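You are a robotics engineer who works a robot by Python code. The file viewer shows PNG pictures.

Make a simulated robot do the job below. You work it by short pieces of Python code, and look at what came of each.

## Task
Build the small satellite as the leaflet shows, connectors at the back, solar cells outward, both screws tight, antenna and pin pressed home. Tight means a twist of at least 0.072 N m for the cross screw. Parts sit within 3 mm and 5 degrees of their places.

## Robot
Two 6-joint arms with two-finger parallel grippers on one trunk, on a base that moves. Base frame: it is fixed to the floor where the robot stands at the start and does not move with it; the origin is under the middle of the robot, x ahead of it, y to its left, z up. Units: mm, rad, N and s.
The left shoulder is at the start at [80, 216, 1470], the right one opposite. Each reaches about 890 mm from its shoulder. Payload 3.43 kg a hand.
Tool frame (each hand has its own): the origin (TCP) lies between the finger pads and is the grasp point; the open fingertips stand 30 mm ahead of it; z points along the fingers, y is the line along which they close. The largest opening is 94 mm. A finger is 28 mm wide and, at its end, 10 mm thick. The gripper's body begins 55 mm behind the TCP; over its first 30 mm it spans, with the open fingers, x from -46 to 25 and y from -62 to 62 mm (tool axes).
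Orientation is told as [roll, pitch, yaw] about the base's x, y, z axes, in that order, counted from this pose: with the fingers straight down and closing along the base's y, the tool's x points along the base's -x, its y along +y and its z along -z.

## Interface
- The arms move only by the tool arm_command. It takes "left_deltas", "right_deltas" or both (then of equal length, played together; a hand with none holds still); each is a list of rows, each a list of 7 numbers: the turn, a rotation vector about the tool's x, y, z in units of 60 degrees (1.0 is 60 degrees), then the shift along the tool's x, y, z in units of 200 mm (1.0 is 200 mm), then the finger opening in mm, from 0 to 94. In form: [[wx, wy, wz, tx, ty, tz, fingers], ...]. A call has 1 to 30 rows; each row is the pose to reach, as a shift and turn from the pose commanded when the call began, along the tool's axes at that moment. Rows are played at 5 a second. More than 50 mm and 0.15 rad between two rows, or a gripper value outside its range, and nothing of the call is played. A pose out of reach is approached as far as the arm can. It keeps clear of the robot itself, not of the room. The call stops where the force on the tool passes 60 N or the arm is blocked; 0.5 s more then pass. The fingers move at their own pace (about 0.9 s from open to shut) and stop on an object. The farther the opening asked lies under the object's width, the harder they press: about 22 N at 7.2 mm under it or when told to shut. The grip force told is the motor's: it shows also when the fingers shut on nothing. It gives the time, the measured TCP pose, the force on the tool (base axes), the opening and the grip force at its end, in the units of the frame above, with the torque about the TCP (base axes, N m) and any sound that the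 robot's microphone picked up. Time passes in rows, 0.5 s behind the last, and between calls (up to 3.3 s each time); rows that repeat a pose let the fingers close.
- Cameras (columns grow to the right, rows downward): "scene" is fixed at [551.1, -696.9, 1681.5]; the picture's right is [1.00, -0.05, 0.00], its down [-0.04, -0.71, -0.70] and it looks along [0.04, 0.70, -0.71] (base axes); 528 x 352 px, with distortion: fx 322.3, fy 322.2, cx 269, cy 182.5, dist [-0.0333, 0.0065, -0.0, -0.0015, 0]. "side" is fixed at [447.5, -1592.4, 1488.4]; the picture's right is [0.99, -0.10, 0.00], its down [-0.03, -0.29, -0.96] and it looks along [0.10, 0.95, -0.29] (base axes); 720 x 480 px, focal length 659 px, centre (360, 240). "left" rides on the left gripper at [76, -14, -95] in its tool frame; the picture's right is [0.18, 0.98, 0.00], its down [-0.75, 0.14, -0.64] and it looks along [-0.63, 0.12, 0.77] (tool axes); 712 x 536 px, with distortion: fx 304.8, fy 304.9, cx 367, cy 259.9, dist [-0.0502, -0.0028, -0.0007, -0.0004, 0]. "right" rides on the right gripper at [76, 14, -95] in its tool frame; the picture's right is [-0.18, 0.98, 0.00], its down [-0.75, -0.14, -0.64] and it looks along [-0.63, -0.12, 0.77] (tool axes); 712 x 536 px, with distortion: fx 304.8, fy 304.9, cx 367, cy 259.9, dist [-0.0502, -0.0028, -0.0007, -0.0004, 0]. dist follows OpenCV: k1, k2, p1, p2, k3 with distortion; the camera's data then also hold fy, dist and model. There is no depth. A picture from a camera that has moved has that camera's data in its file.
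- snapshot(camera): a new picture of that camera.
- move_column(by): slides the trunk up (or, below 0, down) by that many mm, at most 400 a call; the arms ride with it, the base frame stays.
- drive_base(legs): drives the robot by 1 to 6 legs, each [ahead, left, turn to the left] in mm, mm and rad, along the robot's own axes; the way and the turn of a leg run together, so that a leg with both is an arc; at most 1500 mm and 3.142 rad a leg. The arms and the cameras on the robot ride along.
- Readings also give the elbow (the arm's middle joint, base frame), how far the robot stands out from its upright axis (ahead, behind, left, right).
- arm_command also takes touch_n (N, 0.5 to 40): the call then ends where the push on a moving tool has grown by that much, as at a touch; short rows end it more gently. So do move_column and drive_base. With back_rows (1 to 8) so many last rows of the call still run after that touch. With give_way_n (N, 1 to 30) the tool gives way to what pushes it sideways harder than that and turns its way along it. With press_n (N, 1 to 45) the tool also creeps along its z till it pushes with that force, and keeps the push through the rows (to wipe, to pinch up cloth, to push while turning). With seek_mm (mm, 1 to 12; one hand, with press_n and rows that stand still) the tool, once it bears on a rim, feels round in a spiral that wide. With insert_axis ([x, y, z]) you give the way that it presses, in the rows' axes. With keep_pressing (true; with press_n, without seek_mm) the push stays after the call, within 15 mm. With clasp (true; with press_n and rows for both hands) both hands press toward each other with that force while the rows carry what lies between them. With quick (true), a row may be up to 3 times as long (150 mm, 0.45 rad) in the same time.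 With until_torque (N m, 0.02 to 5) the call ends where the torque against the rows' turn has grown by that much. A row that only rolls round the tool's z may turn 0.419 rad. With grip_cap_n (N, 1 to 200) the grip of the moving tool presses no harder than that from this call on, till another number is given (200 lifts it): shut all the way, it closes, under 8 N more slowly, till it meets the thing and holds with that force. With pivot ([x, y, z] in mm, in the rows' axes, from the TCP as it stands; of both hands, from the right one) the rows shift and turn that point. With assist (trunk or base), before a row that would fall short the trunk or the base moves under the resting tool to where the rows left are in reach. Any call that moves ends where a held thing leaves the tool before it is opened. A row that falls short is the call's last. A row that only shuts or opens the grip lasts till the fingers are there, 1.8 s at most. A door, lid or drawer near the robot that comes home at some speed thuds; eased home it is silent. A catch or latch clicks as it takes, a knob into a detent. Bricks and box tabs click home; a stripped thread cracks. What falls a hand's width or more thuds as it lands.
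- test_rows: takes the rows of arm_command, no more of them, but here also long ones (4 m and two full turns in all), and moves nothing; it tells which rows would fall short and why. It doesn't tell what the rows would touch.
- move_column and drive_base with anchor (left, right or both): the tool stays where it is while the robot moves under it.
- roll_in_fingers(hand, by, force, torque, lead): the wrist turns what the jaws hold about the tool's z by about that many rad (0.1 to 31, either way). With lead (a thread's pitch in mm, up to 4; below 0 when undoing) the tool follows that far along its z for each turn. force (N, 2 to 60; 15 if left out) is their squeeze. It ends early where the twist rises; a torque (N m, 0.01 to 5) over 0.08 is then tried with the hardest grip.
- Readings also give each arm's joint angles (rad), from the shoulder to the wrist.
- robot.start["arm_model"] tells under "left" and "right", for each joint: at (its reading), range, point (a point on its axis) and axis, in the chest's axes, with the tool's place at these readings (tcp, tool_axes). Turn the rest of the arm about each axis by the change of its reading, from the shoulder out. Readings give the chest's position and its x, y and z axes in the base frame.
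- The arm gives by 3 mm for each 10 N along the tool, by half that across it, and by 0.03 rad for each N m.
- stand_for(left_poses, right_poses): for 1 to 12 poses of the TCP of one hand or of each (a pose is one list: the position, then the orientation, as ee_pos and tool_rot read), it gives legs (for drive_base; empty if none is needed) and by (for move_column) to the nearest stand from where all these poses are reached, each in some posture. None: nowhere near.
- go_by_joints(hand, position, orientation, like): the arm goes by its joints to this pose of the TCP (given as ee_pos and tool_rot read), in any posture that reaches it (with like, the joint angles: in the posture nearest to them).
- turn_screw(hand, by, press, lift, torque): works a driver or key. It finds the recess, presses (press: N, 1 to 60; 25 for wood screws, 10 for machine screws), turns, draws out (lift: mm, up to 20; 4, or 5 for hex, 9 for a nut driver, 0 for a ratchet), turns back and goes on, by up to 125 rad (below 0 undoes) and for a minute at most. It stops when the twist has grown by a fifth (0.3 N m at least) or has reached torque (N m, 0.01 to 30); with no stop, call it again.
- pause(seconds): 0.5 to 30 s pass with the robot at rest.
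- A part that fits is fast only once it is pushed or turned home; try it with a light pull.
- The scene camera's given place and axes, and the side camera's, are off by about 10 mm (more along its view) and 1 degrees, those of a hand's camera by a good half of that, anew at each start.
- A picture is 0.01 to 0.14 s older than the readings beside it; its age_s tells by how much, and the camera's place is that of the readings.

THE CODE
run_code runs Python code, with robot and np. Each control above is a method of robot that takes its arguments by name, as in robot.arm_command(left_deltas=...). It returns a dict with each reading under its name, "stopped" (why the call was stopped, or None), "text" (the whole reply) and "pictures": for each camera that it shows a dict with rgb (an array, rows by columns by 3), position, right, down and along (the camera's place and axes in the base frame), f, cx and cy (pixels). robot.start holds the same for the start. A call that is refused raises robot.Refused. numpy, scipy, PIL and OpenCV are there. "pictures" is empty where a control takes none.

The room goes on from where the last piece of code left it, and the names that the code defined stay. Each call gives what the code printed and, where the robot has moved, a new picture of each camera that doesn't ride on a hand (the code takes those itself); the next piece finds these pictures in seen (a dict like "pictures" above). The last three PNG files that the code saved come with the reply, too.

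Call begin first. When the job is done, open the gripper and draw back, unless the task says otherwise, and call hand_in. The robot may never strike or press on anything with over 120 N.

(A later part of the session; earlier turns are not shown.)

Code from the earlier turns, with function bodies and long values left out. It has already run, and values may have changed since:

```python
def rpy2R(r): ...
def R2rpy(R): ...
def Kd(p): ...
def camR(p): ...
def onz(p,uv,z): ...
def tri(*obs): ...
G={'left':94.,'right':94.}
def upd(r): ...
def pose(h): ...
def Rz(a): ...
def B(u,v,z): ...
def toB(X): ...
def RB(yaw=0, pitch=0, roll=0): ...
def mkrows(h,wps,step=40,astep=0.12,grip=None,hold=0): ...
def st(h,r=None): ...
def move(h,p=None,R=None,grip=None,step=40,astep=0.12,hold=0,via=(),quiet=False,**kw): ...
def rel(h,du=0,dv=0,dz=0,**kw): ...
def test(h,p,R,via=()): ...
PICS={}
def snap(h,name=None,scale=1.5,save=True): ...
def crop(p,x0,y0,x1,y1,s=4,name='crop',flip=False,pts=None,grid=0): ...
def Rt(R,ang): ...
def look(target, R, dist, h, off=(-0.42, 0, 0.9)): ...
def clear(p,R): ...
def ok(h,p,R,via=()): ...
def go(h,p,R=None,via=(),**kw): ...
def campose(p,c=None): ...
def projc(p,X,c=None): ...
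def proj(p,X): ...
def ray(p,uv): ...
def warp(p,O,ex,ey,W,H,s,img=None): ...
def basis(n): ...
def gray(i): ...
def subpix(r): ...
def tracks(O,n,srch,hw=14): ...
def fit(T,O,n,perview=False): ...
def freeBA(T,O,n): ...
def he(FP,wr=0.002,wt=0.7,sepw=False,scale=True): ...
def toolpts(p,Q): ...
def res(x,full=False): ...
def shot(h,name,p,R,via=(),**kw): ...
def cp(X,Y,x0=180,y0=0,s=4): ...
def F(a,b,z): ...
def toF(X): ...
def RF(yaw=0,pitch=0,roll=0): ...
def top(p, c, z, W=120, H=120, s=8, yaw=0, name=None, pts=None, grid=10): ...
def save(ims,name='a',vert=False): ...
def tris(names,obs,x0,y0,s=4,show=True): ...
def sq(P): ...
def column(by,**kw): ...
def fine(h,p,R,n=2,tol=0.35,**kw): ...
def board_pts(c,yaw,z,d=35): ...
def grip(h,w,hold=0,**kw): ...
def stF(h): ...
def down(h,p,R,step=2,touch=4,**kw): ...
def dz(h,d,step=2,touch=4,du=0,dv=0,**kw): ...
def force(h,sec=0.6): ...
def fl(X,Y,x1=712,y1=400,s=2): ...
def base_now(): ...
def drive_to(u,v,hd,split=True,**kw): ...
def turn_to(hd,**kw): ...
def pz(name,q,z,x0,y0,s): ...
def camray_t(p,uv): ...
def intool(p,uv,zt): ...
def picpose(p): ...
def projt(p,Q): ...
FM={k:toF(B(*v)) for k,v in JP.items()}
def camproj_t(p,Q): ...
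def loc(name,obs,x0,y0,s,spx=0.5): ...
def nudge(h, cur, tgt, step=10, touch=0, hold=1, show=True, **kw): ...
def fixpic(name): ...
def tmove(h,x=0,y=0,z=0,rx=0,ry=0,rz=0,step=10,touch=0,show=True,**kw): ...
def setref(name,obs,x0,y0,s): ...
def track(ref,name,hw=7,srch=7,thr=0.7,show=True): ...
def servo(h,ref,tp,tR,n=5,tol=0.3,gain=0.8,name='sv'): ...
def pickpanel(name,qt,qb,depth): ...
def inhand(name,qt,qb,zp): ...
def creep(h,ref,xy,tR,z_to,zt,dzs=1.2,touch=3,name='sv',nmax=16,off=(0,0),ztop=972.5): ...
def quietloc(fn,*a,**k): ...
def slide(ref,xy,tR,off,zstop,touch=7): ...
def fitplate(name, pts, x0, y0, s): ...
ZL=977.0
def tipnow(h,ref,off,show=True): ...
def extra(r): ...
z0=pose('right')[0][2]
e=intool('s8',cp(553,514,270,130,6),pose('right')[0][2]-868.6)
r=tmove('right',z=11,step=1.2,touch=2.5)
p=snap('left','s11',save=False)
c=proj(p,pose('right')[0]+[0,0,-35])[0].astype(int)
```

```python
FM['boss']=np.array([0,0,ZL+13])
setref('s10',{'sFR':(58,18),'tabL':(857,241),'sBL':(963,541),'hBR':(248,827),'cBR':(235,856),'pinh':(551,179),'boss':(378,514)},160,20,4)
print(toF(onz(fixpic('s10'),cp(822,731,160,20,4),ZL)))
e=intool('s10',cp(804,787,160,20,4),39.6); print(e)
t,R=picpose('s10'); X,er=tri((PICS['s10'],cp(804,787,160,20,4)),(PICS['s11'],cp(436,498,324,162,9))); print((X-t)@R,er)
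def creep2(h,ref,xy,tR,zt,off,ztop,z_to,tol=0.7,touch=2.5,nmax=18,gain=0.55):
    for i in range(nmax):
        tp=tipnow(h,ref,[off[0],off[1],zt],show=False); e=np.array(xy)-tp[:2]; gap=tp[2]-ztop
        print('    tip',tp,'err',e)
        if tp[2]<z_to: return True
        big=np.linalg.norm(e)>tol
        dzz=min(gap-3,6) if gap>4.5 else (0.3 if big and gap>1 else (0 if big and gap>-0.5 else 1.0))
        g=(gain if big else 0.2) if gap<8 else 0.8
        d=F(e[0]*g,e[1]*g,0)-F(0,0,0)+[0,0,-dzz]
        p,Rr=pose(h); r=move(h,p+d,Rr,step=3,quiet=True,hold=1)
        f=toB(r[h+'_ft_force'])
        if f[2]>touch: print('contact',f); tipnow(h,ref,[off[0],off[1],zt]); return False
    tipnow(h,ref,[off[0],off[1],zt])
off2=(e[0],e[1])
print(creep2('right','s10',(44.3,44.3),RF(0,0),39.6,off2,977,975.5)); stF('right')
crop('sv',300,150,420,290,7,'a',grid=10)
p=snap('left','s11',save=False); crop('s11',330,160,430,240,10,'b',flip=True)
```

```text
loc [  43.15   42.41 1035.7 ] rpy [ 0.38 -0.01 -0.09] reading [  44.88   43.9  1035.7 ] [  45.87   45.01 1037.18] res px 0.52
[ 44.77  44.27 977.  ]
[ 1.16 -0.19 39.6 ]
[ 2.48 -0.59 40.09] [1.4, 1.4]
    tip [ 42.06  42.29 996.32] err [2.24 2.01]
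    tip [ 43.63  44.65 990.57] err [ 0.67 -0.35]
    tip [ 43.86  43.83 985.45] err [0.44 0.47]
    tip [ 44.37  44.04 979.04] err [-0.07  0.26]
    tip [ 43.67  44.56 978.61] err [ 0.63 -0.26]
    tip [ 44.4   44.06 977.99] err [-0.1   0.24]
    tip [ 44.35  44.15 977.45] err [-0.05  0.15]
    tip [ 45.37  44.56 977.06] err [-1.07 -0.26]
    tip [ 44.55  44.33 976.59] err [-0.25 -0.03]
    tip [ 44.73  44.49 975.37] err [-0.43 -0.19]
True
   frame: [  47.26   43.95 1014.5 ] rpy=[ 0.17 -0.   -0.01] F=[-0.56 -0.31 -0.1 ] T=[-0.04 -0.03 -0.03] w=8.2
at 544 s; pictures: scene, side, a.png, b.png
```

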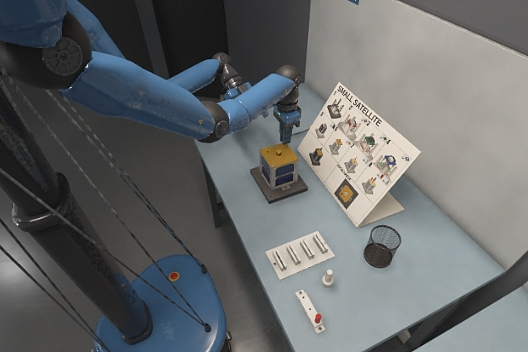

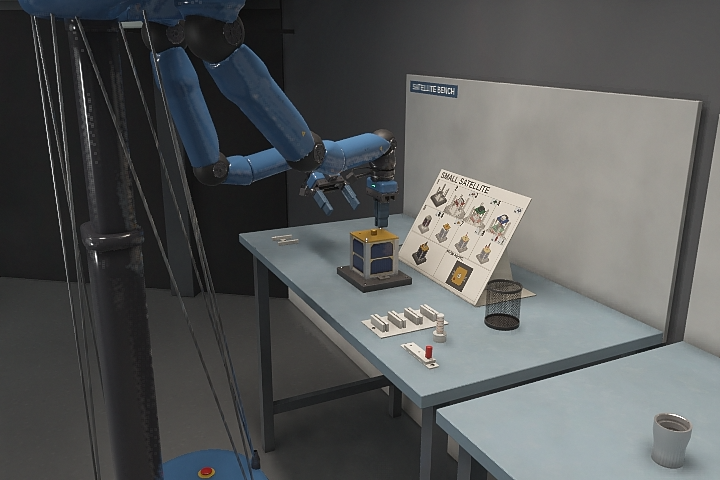

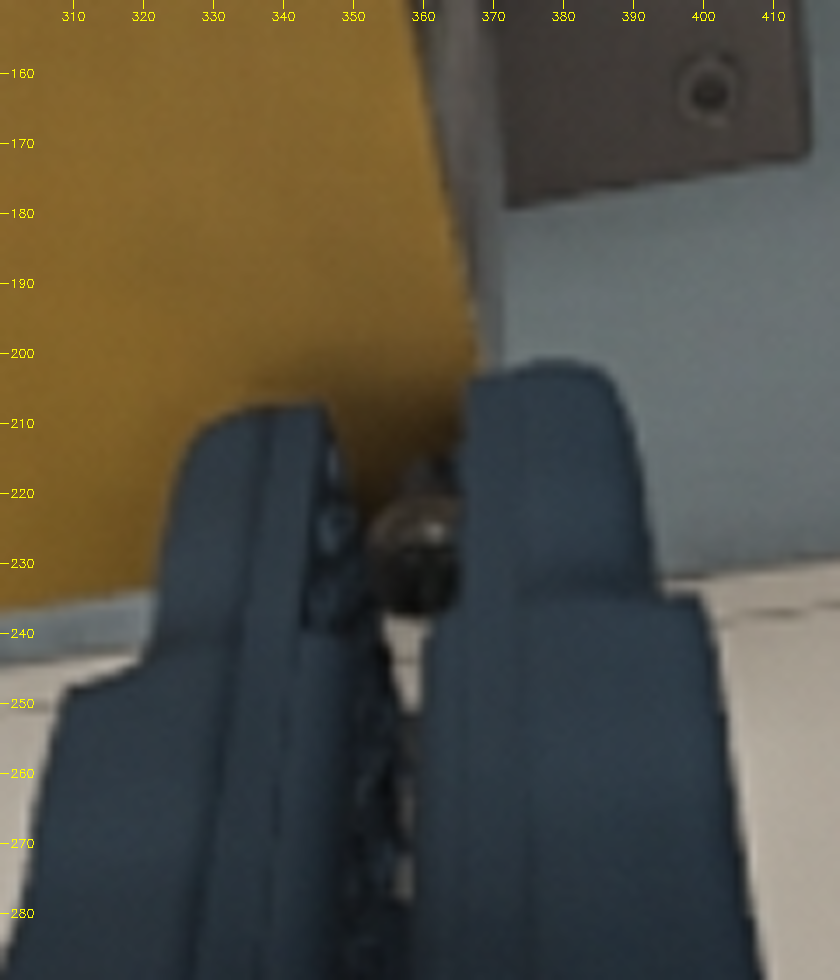

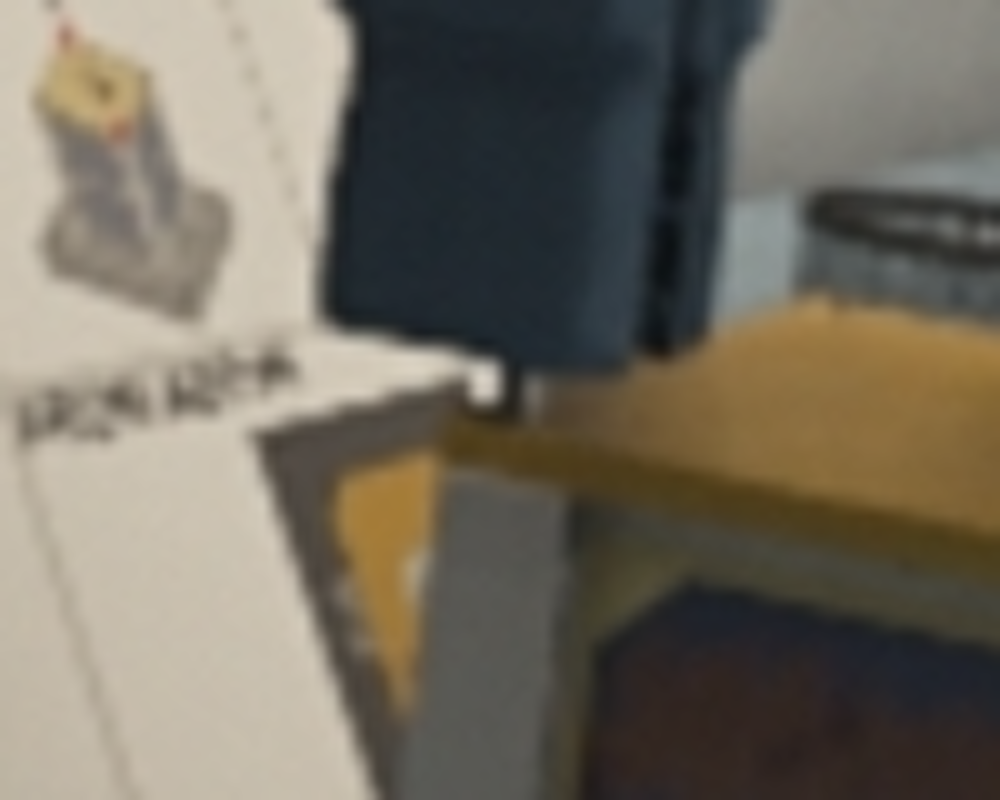

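```python
r=tmove('right',z=6,step=0.6,touch=2.5)
tp=tipnow('right','s10',[off2[0],off2[1],39.6])
def roll(h,ang,pivot,**kw):
    n=int(np.ceil(abs(ang)/0.14)); rows=[[0,0,float(ang*(i+1)/n/np.radians(60)),0,0,0,G[h]] for i in range(n)]
    r=upd(robot.arm_command(**{h+'_deltas':rows},pivot=[float(x) for x in pivot],**kw)); stF(h); extra(r); return r
G['right']=0.
if tp[2]<974.2:
    pv=[1.3,-0.1,0]
    roll('right',-2.9,pv,press_n=2)
    roll('right',2.6,pv,press_n=3)
    roll('right',2.6,pv,press_n=3)
p=snap('left','s11',save=False); crop('s11',330,160,430,240,10,'b',flip=True)
p=snap('right','s12',save=False); crop('s12',300,170,420,290,7,'a',grid=10,pts=camproj_t(p,[(0,0,25)]))
```

```text
right t=546.1 B=[ 685.79  -85.77 1011.5 ] roll/pitch/yaw=[ 0.29  0.11 -1.26] F=[ 1.66  1.15 -1.9 ] T=[ 0.01 -0.08 -0.01] w=8.2 gf=21.9 stop=stopped in row 8 (right hand): the force on the tool changed by as much as was asked; the commanded pose now lies on the row's line, as far along as the tool got
   frame: [  46.82   44.76 1011.5 ] rpy=[ 0.29  0.11 -0.01] F=[ 1.66  1.15 -1.9 ] T=[ 0.01 -0.08 -0.01] w=8.2 STOP
tip [ 44.01  44.3  972.32]
   frame: [  43.07   44.49 1011.2 ] rpy=[ -0.29  -0.   166.1 ] F=[0.17 1.99 3.4 ] T=[ 0.01 -0.04 -0.05] w=8.1 
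["right joints allow a turn about the tool's z of: [5.411, -0.524]"]
   frame: [  47.51   46.   1010.6 ] rpy=[ 0.06  0.52 17.29] F=[4.32 1.04 1.7 ] T=[ 0.03 -0.12 -0.03] w=8.1 
["right joints allow a turn about the tool's z of: [2.793, -3.142]"]
   frame: [  44.42   44.08 1009.5 ] rpy=[   0.     -0.57 -131.73] F=[2.06 1.32 2.8 ] T=[ 0.03 -0.04  0.03] w=8.1 
["right joints allow a turn about the tool's z of: [0.175, -5.76]"]
at 559 s; pictures: scene, side, b.png, a.png
```

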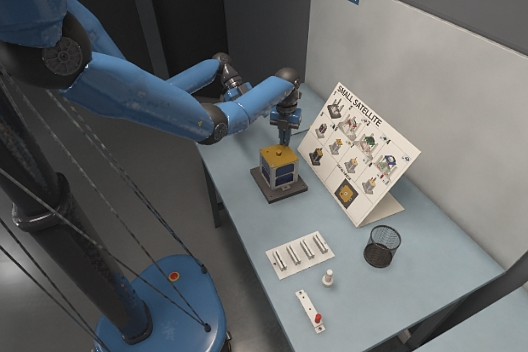

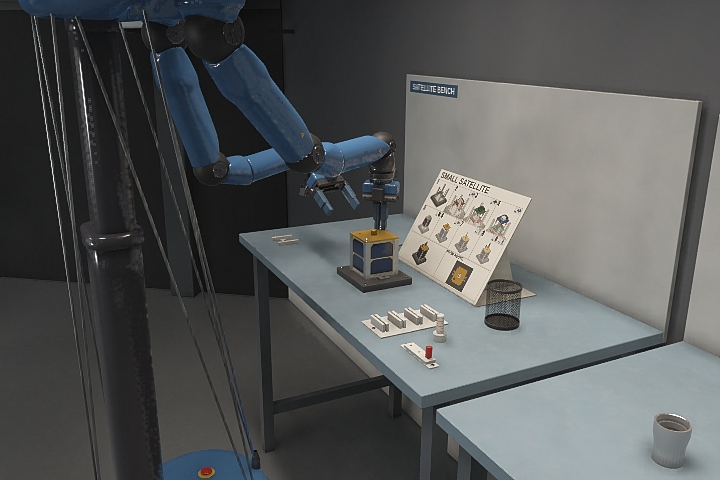

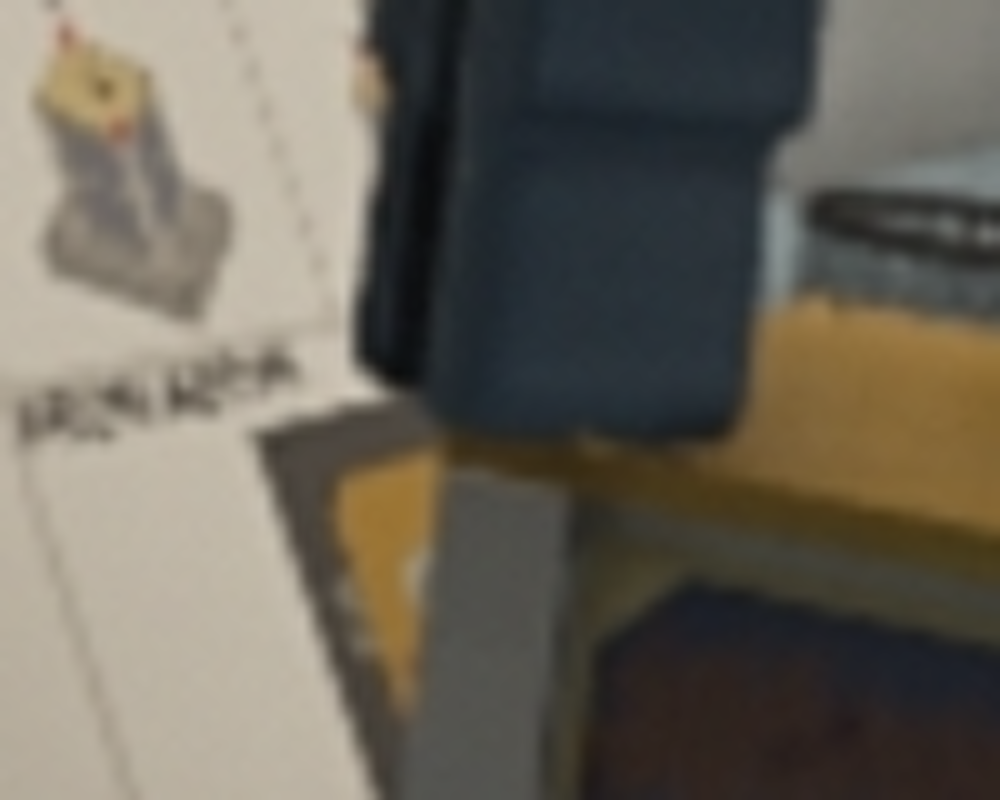

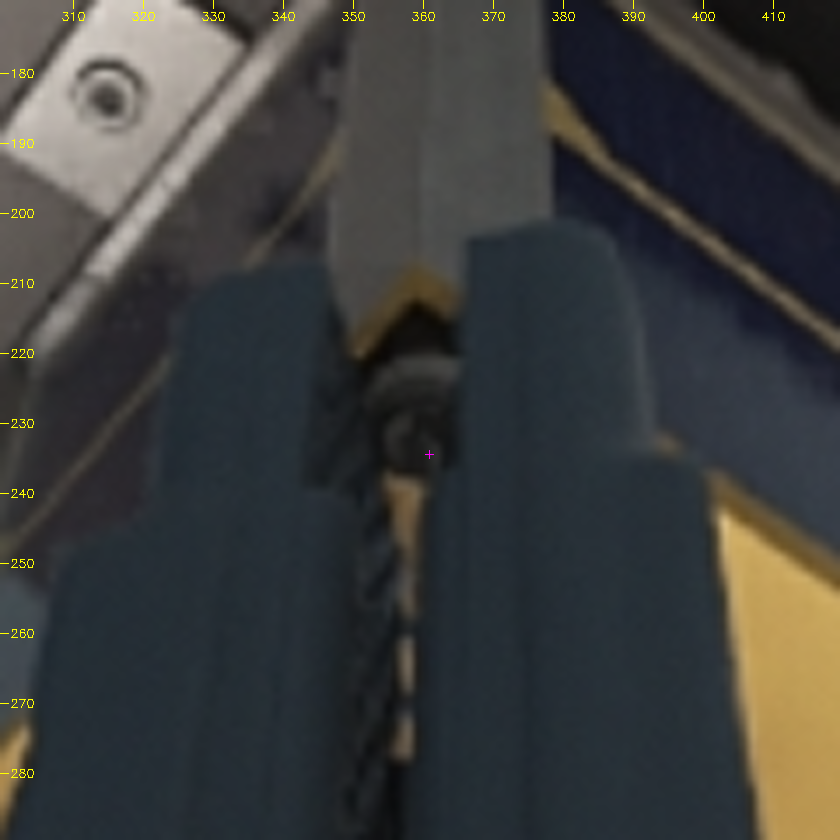

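```python
grip('right',16)
tmove('right',z=-1.2,step=1.2)
roll('right',-2.3,[1.3,0,0])
tmove('right',1.2,0,0,hold=1)
tp=tipnow('right','s10',[0,0,30])
crop('sv',300,170,420,290,7,'a',grid=10,pts=camproj_t(PICS['sv'],[(0,0,26)]))
```

```text
right t=560.0 B=[ 683.33  -86.49 1009.3 ] roll/pitch/yaw=[   0.     -0.46 -132.87] F=[-0.71 -0.68  2.8 ] T=[-0.06  0.02 -0.01] w=15.9 gf=0.0 stop=None
   frame: [  43.66   42.12 1011.  ] rpy=[   0.     -0.46 -131.62] F=[ 0.52 -0.32 -1.6 ] T=[-0.02 -0.01  0.04] w=15.9 
   frame: [  45.7    45.73 1008.8 ] rpy=[ 0.06 -0.    0.1 ] F=[0.67 0.59 0.7 ] T=[ 0.05 -0.01  0.02] w=15.9 
["right joints allow a turn about the tool's z of: [2.443, -3.491]"]
   frame: [  45.71   42.73 1010.9 ] rpy=[ 0.06 -0.    0.05] F=[ 0.94  0.7  -0.4 ] T=[ 0.01  0.05 -0.02] w=15.9 
tip [ 44.49  43.44 979.46]
at 565 s; pictures: scene, side, a.png
```

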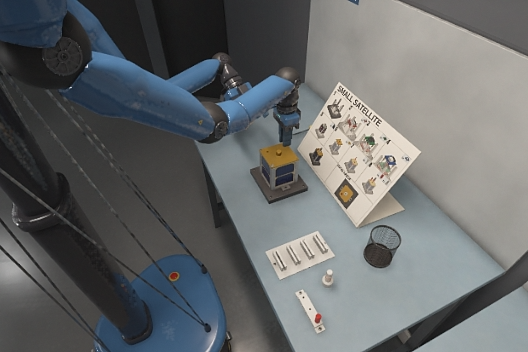

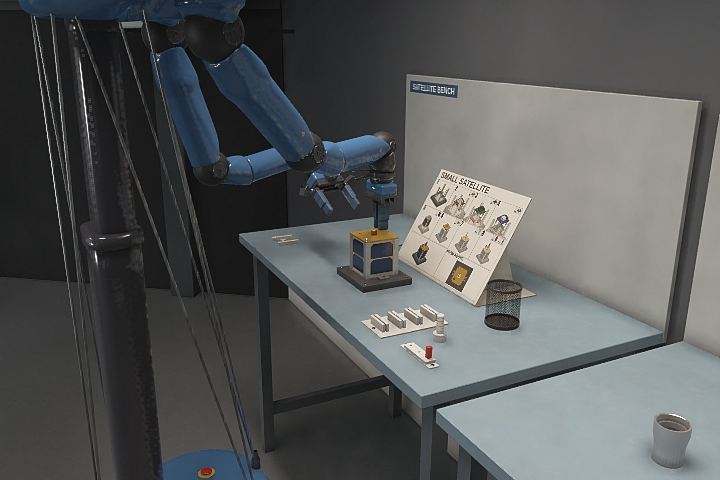

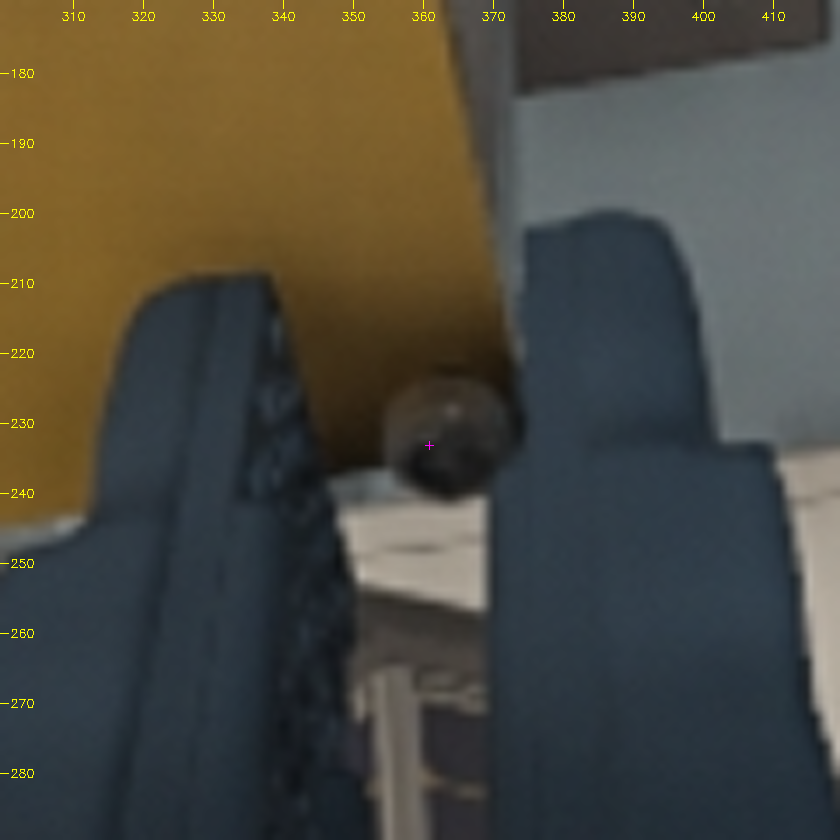

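```python
tmove('right',0,1.1,0,hold=1)
tp=tipnow('right','s10',[0,0,30])
r=upd(robot.roll_in_fingers(hand='right',by=7,lead=0.7,force=15)); extra(r); stF('right'); G['right']=r['right_grip_width']
grip('right',0,hold=1)
z0=pose('right')[0][2]
r=tmove('right',z=-4,step=0.6,touch=3.5)
print('rose',pose('right')[0][2]-z0)
if r['stopped']: tmove('right',z=0.5,step=0.5)
else: tmove('right',z=4.5,step=0.6,touch=2.5)
grip('right',16)
tmove('right',z=-30,step=8,hold=1)
p=snap('left','s11',save=False); crop('s11',260,150,420,230,9,'b',flip=True)
```

```text
frame: [  45.8    45.16 1009.4 ] rpy=[ 0.06  0.06 -0.18] F=[-0.09 -1.26  0.2 ] T=[0.02 0.02 0.  ] w=15.9 
tip [ 43.62  44.48 979.72]
['fingers rolled: 6.999', 'strokes: 4']
   frame: [  45.02   44.82 1010.6 ] rpy=[  0.11  -0.17 -41.09] F=[-0.43 -0.79  0.3 ] T=[-0.01  0.   -0.01] w=15.2 
right t=592.7 B=[ 683.87  -85.96 1010.2 ] roll/pitch/yaw=[ -0.    -0.17 -42.34] F=[-1.04 -1.74  0.3 ] T=[ 0.05 -0.02  0.02] w=7.8 gf=21.8 stop=None
right t=594.1 B=[ 683.97  -85.99 1010.2 ] roll/pitch/yaw=[  0.    -0.29 -42.34] F=[-1.78 -0.13  0.  ] T=[ 0.02  0.   -0.03] w=7.8 gf=21.9 stop=stopped in row 5 (right hand): the force on the tool changed by as much as was asked; the commanded pose now lies on the row's line, as far along as the tool got
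   frame: [  45.01   44.5  1010.2 ] rpy=[ -0.    -0.29 -41.09] F=[-1.78 -0.13  0.  ] T=[ 0.02  0.   -0.03] w=7.8 STOP
rose 0.0
   frame: [  44.91   44.54 1010.2 ] rpy=[  0.    -0.17 -41.09] F=[-1.79 -0.67 -0.3 ] T=[ 0.01  0.05 -0.02] w=7.8 
right t=595.2 B=[ 684.97  -84.35 1009.9 ] roll/pitch/yaw=[  0.11   0.29 -42.34] F=[ 0.52 -0.32 -0.8 ] T=[-0.02  0.02  0.  ] w=15.8 gf=0.0 stop=None
   frame: [  46.3    45.07 1039.6 ] rpy=[  0.11   0.29 -41.09] F=[ 0.18 -0.61  1.5 ] T=[ 0.    0.01 -0.01] w=15.8
at 596 s; pictures: scene, side, b.png
```

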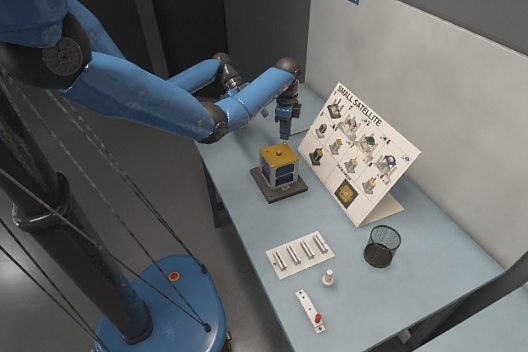

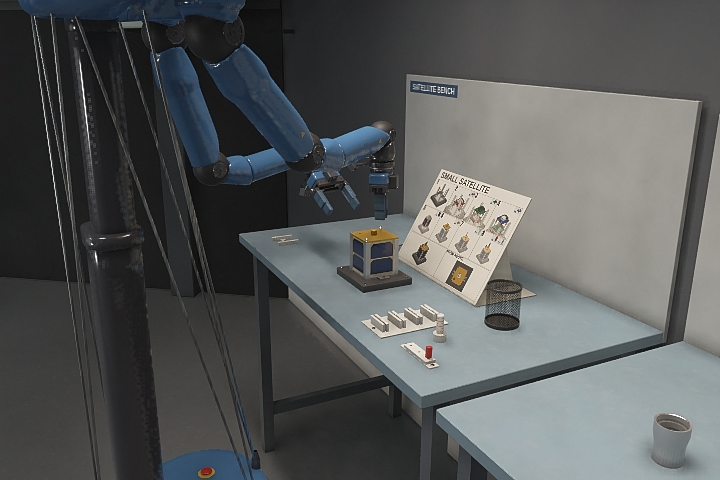

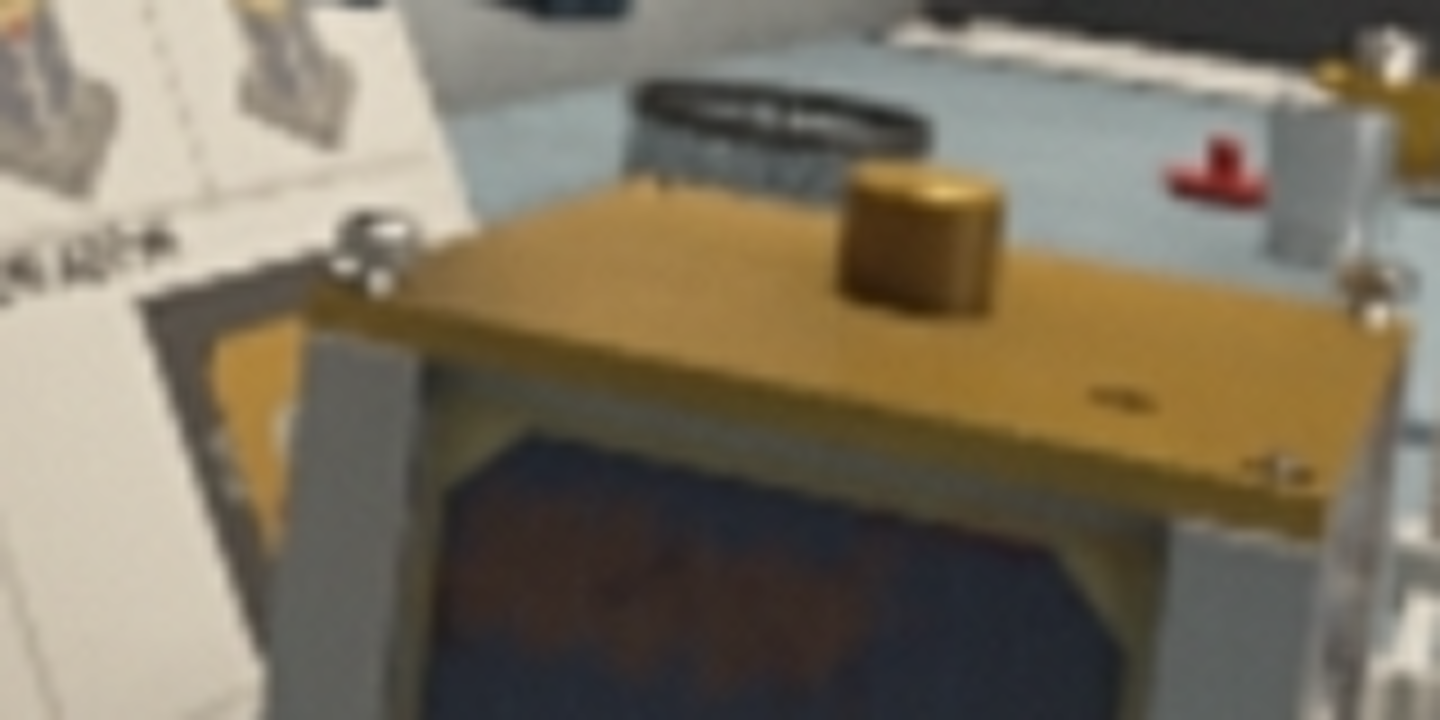

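```python
go('left',B(640,130,1060),RB(0,10))
go('right',B(600,-470,1240),RB(0,55),via=[(B(650,-250,1080),RB(0,15))],grip=60)
drive_to(250,-113,0)
go('left',B(880,100,1060),RB(-6,0))
column(-95)
shot('left','d0',B(900,100,985),RB(-6,0))
shot('left','d1',B(910,125,985),RB(-90,0))
crop('d0',200,0,520,330,4,'a',grid=20); crop('d1',100,0,660,330,2.6,'b',grid=20)
```

```text
left t=599.5 B=[ 639.36  131.39 1059.1 ] roll/pitch/yaw=[-0.06 10.26  0.06] F=[ 0.11 -0.26  0.5 ] T=[0.01 0.02 0.  ] w=94.1 gf=0.1 stop=None
    ["left joints allow a turn about the tool's z of: [2.793, -2.967]"]
right t=602.9 B=[ 599.47 -471.73 1240.  ] roll/pitch/yaw=[ 0.4  54.83 -0.34] F=[-0.15 -0.37  0.3 ] T=[ 0.01 -0.01  0.03] w=59.9 gf=0.1 stop=None
    ["right joints allow a turn about the tool's z of: [3.316, -2.618]"]
base [ 250.6 -111.8    0.2] None
left t=605.4 B=[ 801.24  136.96 1058.1 ] roll/pitch/yaw=[-0.06 10.14  0.  ] F=[-0.22 -0.02  0.6 ] T=[0.   0.05 0.02] w=94.1 gf=0.0 stop=None
right t=605.4 B=[ 760.38 -465.87 1239.4 ] roll/pitch/yaw=[ 0.23 54.83 -0.46] F=[-0.59  0.67 -0.2 ] T=[0.   0.01 0.  ] w=59.9 gf=0.1 stop=None
left t=607.2 B=[ 880.77  101.35 1059.  ] roll/pitch/yaw=[ 0.06 -0.11 -5.79] F=[0.45 0.57 0.1 ] T=[-0.01 -0.01 -0.01] w=94.1 gf=0.0 stop=None
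    ["left joints allow a turn about the tool's z of: [2.793, -2.967]"]
chest [274.4, -7.5, 1406.2] None
left t=610.3 B=[897.7   98.61 984.5 ] roll/pitch/yaw=[ 0.11  0.06 -6.42] F=[ 0.61 -0.36 -0.4 ] T=[ 0.01 -0.01  0.01] w=94.1 gf=0.0 stop=None
left t=614.5 B=[910.85 125.86 986.4 ] roll/pitch/yaw=[  0.23   0.23 -89.73] F=[-0.39 -0.16  0.3 ] T=[ 0.03 -0.03 -0.01] w=94.1 gf=0.2 stop=None
at 615 s; pictures: scene, side, a.png, b.png
```

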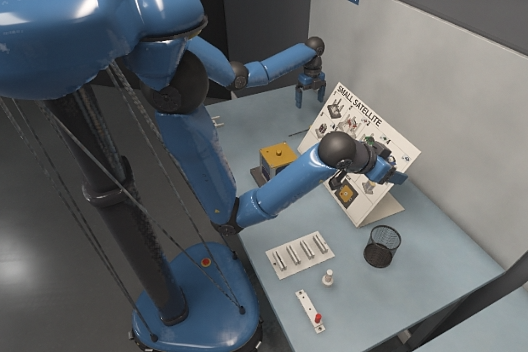

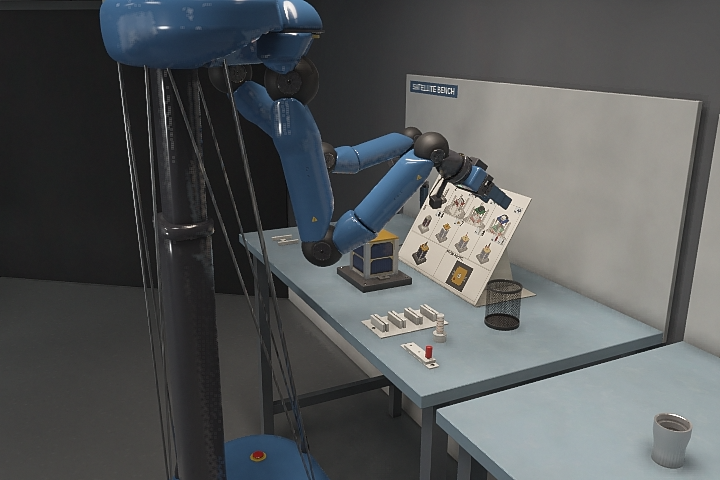

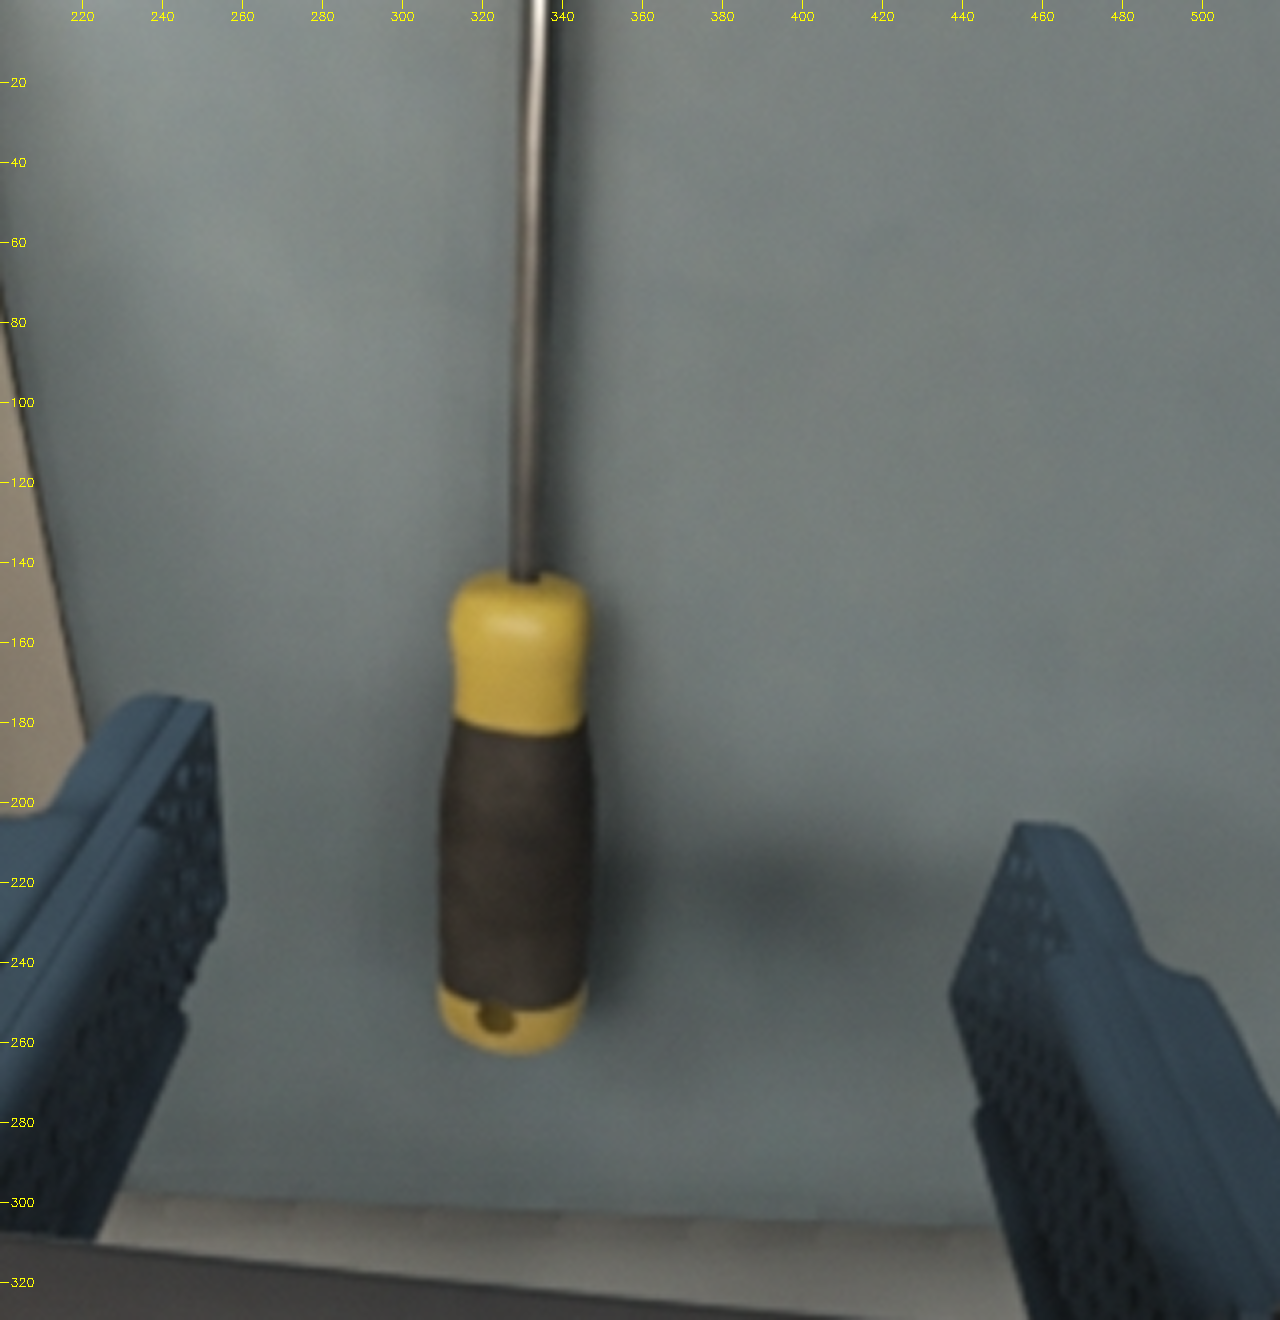

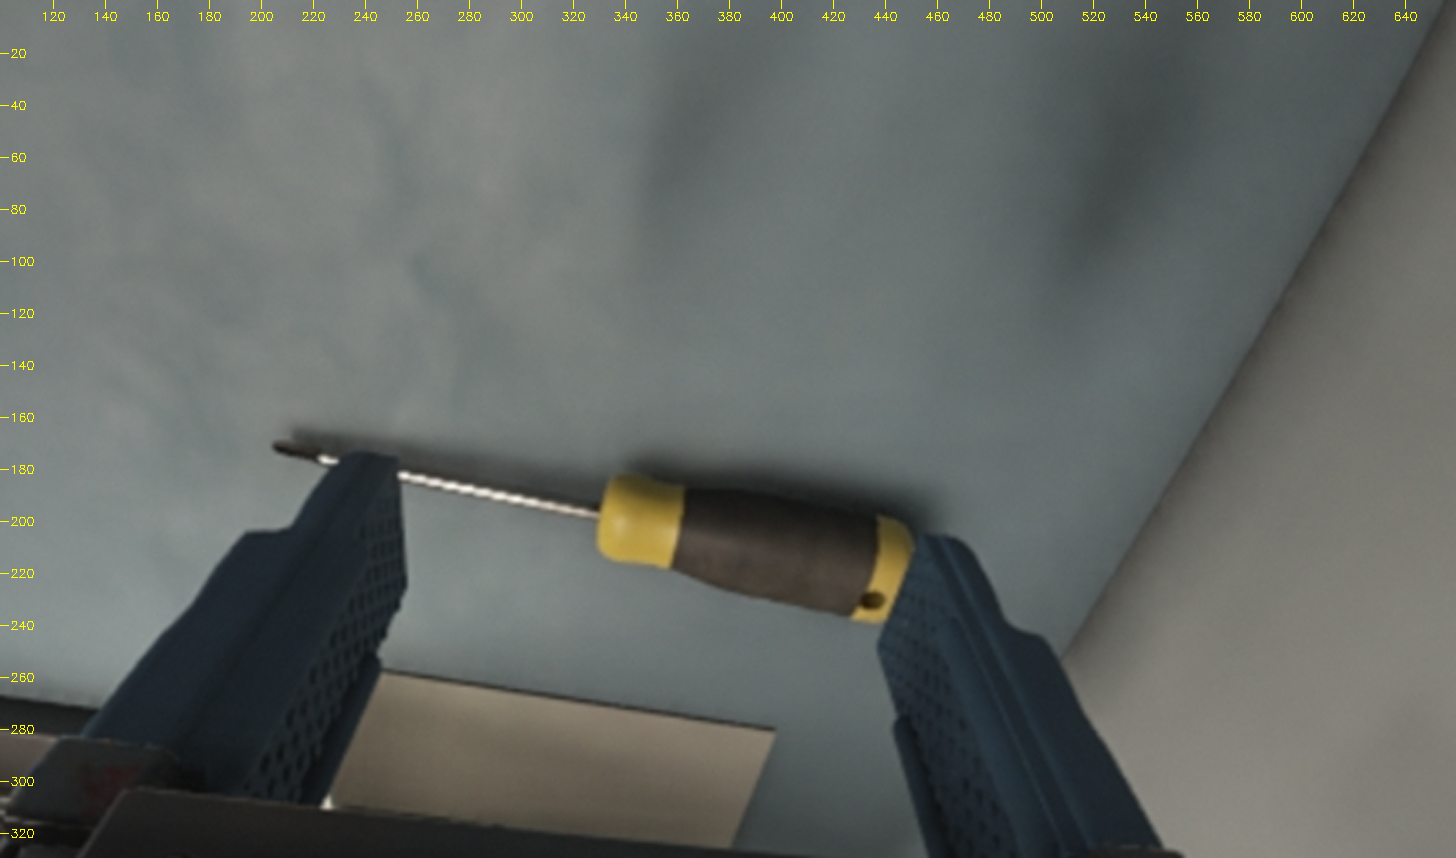

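```python
import inspect
st('left'); st('right'); print(base_now())
```

```text
left t=614.5 B=[910.85 125.86 986.4 ] roll/pitch/yaw=[  0.23   0.23 -89.73] F=[-0.39 -0.16  0.3 ] T=[ 0.03 -0.03 -0.01] w=94.1 gf=0.2 stop=None
right t=614.5 B=[ 759.92 -465.14 1147.1 ] roll/pitch/yaw=[ 0.34 54.83 -0.46] F=[0.35 0.07 0.9 ] T=[0.02 0.   0.  ] w=59.9 gf=0.0 stop=None
(np.float64(250.62302895636336), np.float64(-111.77744565312742), np.float64(0.17188733853924712))
at 615 s; pictures: none, as the robot has not moved
```

```python
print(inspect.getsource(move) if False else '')
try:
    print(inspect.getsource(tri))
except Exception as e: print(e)
n0=cp(523,580,200,0,4); b0=cp(520,733,200,0,4); h0=cp(496,1017,200,0,4)
n1=cp(600,514,100,0,2.6); b1=cp(678,527,100,0,2.6); h1=cp(873,600,100,0,2.6)
for a,b in [(n0,n1),(b0,b1),(h0,h1)]:
    print(tri(('d0',a),('d1',b)))
print(pz('d1',(273,446),855,100,0,2.6))
crop('d1',100,0,500,400,2.6,'a')
crop('d0',200,0,480,290,4,'b')
```

```text
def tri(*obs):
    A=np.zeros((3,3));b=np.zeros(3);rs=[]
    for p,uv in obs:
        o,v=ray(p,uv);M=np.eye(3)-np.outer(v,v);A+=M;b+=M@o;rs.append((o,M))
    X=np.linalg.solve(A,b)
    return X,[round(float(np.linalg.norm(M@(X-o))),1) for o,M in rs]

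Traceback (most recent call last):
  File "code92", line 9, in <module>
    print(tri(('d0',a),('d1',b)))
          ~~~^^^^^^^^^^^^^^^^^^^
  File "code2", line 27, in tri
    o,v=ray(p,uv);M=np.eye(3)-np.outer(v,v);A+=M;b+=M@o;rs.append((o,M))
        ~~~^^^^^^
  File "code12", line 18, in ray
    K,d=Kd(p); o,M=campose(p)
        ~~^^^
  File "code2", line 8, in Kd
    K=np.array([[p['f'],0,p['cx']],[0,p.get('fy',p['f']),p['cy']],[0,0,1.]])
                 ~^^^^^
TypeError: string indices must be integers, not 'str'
at 615 s; pictures: none, as the robot has not moved
```

```python
for a,b in [(n0,n1),(b0,b1),(h0,h1)]:
    X,e=tri((PICS['d0'],a),(PICS['d1'],b)); print(toB(X),e)
print(pz('d1',(273,446),855,100,0,2.6))
crop('d1',100,0,500,400,2.6,'a')
crop('d0',200,0,480,290,4,'b')
```

```text
[896.59  80.39 863.25] [0.9, 0.9]
[922.23  80.97 868.  ] [1.1, 1.1]
[983.69  74.43 880.44] [1.0, 1.0]
[796.16  82.44 855.  ]
at 615 s; pictures: a.png, b.png
```

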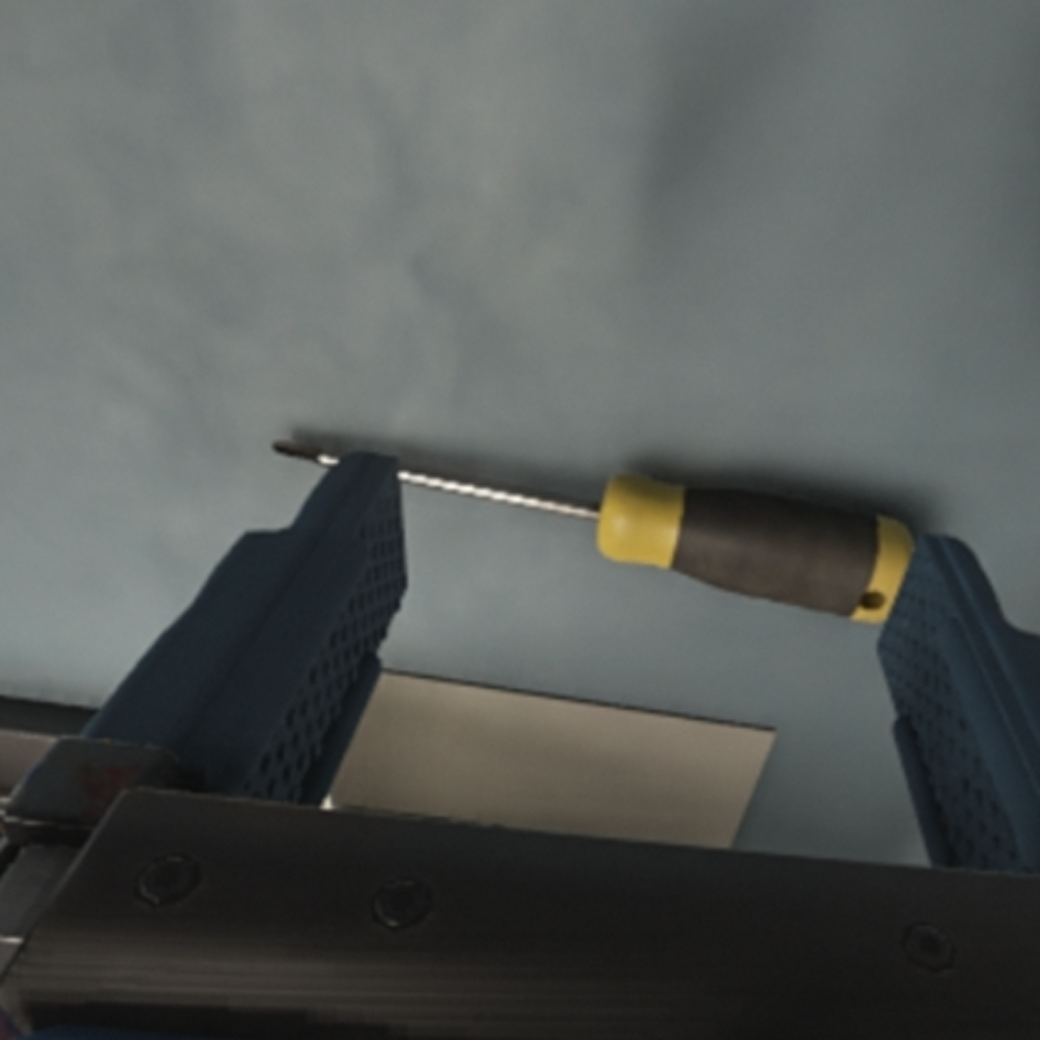

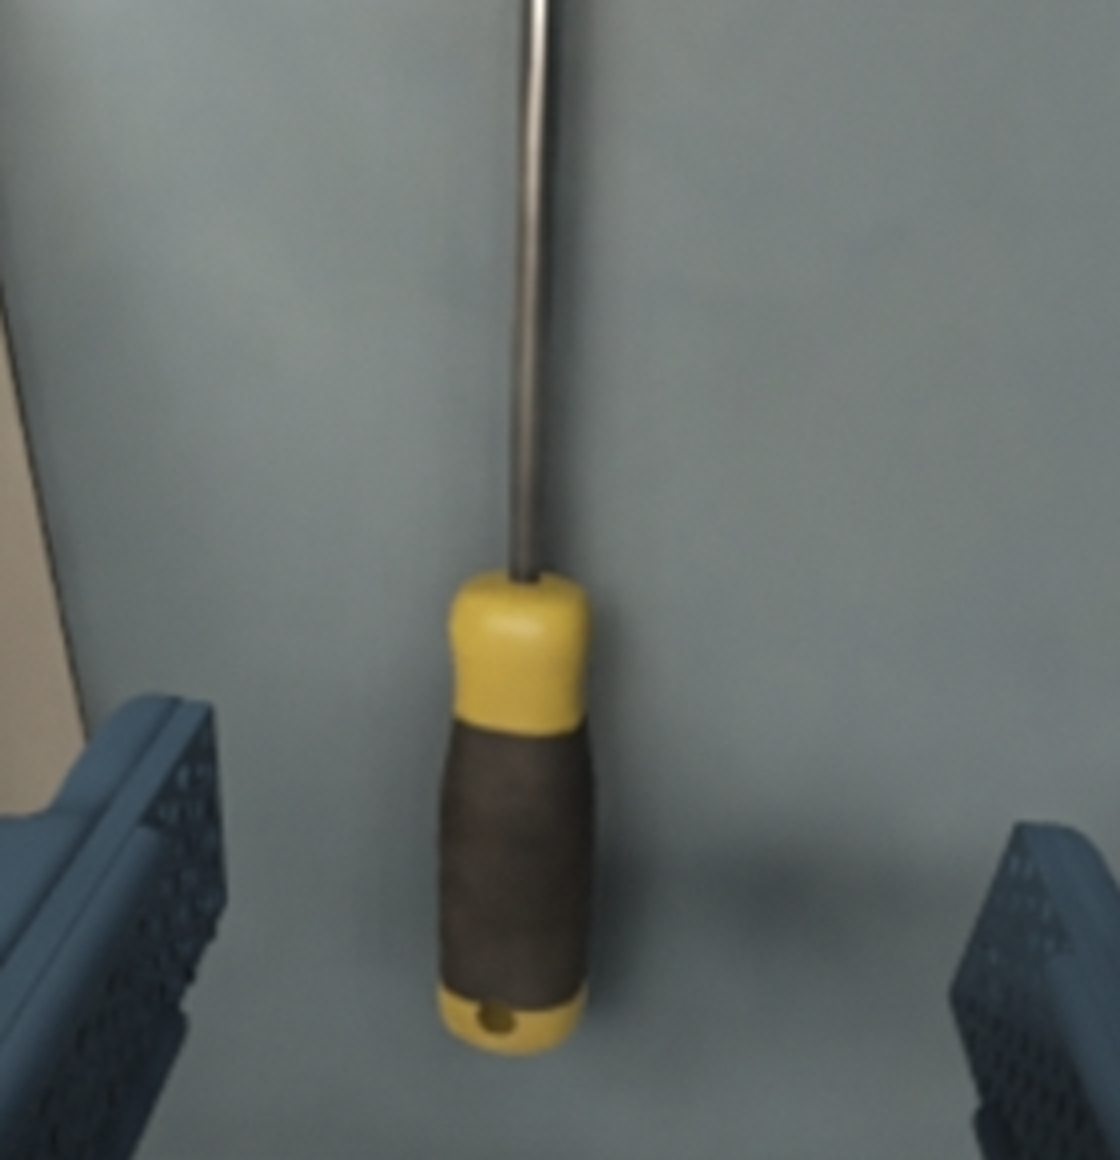

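```python
print('d0 pose',toB(picpose('d0')[0]))
for q,z in [((536,0),861),((523,580),863),((450,625),863),((590,620),863),((455,700),863),((585,700),863),((441,850),864),((594,850),864),((440,990),865),((587,990),865),((515,1053),866)]:
    print(q,pz('d0',q,z,200,0,4))
for q,z in [((273,446),858),((273,446),861),((400,474),860),((600,514),863),((905,575),865)]:
    print(q,pz('d1',q,z,100,0,2.6))
```

```text
d0 pose [897.05  98.82 983.93]
(536, 0) [813.5   83.59 861.  ]
(523, 580) [895.9   80.93 863.  ]
(450, 625) [904.79  67.5  863.  ]
(590, 620) [902.64  92.99 863.  ]
(455, 700) [919.41  67.67 863.  ]
(585, 700) [918.25  92.31 863.  ]
(441, 850) [952.1  63.2 864. ]
(594, 850) [950.65  94.67 864.  ]
(440, 990) [987.97  60.91 865.  ]
(587, 990) [986.5  93.8 865. ]
(515, 1053) [1005.06   77.34  866.  ]
(273, 446) [797.55  84.04 858.  ]
(273, 446) [798.93  85.63 861.  ]
(400, 474) [835.73  81.72 860.  ]
(600, 514) [897.26  79.56 863.  ]
(905, 575) [998.21  75.02 865.  ]
at 615 s; pictures: none, as the robot has not moved
```

```python
DRV0=dict(tip=(798,84.5),neck=(896.5,80.5),butt=(1005,77))
go('left',B(911,80,960),RB(-2),grip=50,hold=1)
upd(robot.pause(seconds=0.5)); st('left')
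p=snap('left','d2',save=False)
pts=np.vstack([proj(p,B(896.5,80.5,863)),proj(p,B(1005,77,865)),proj(p,B(911,80,863))])
crop('d2',200,0,500,330,3,'a',pts=pts)
```

```text
left t=617.6 B=[909.31  79.78 960.6 ] roll/pitch/yaw=[ 0.23 -0.34 -2.29] F=[-0.31  0.56  0.4 ] T=[-0.01  0.    0.  ] w=49.8 gf=0.1 stop=None
    ["left joints allow a turn about the tool's z of: [2.967, -2.967]"]
left t=618.1 B=[909.39  79.97 960.1 ] roll/pitch/yaw=[ 0.23 -0.4  -2.29] F=[-0.37  0.15 -0.8 ] T=[ 0.01  0.02 -0.01] w=49.8 gf=0.0 stop=None
at 618 s; pictures: scene, side, a.png
```

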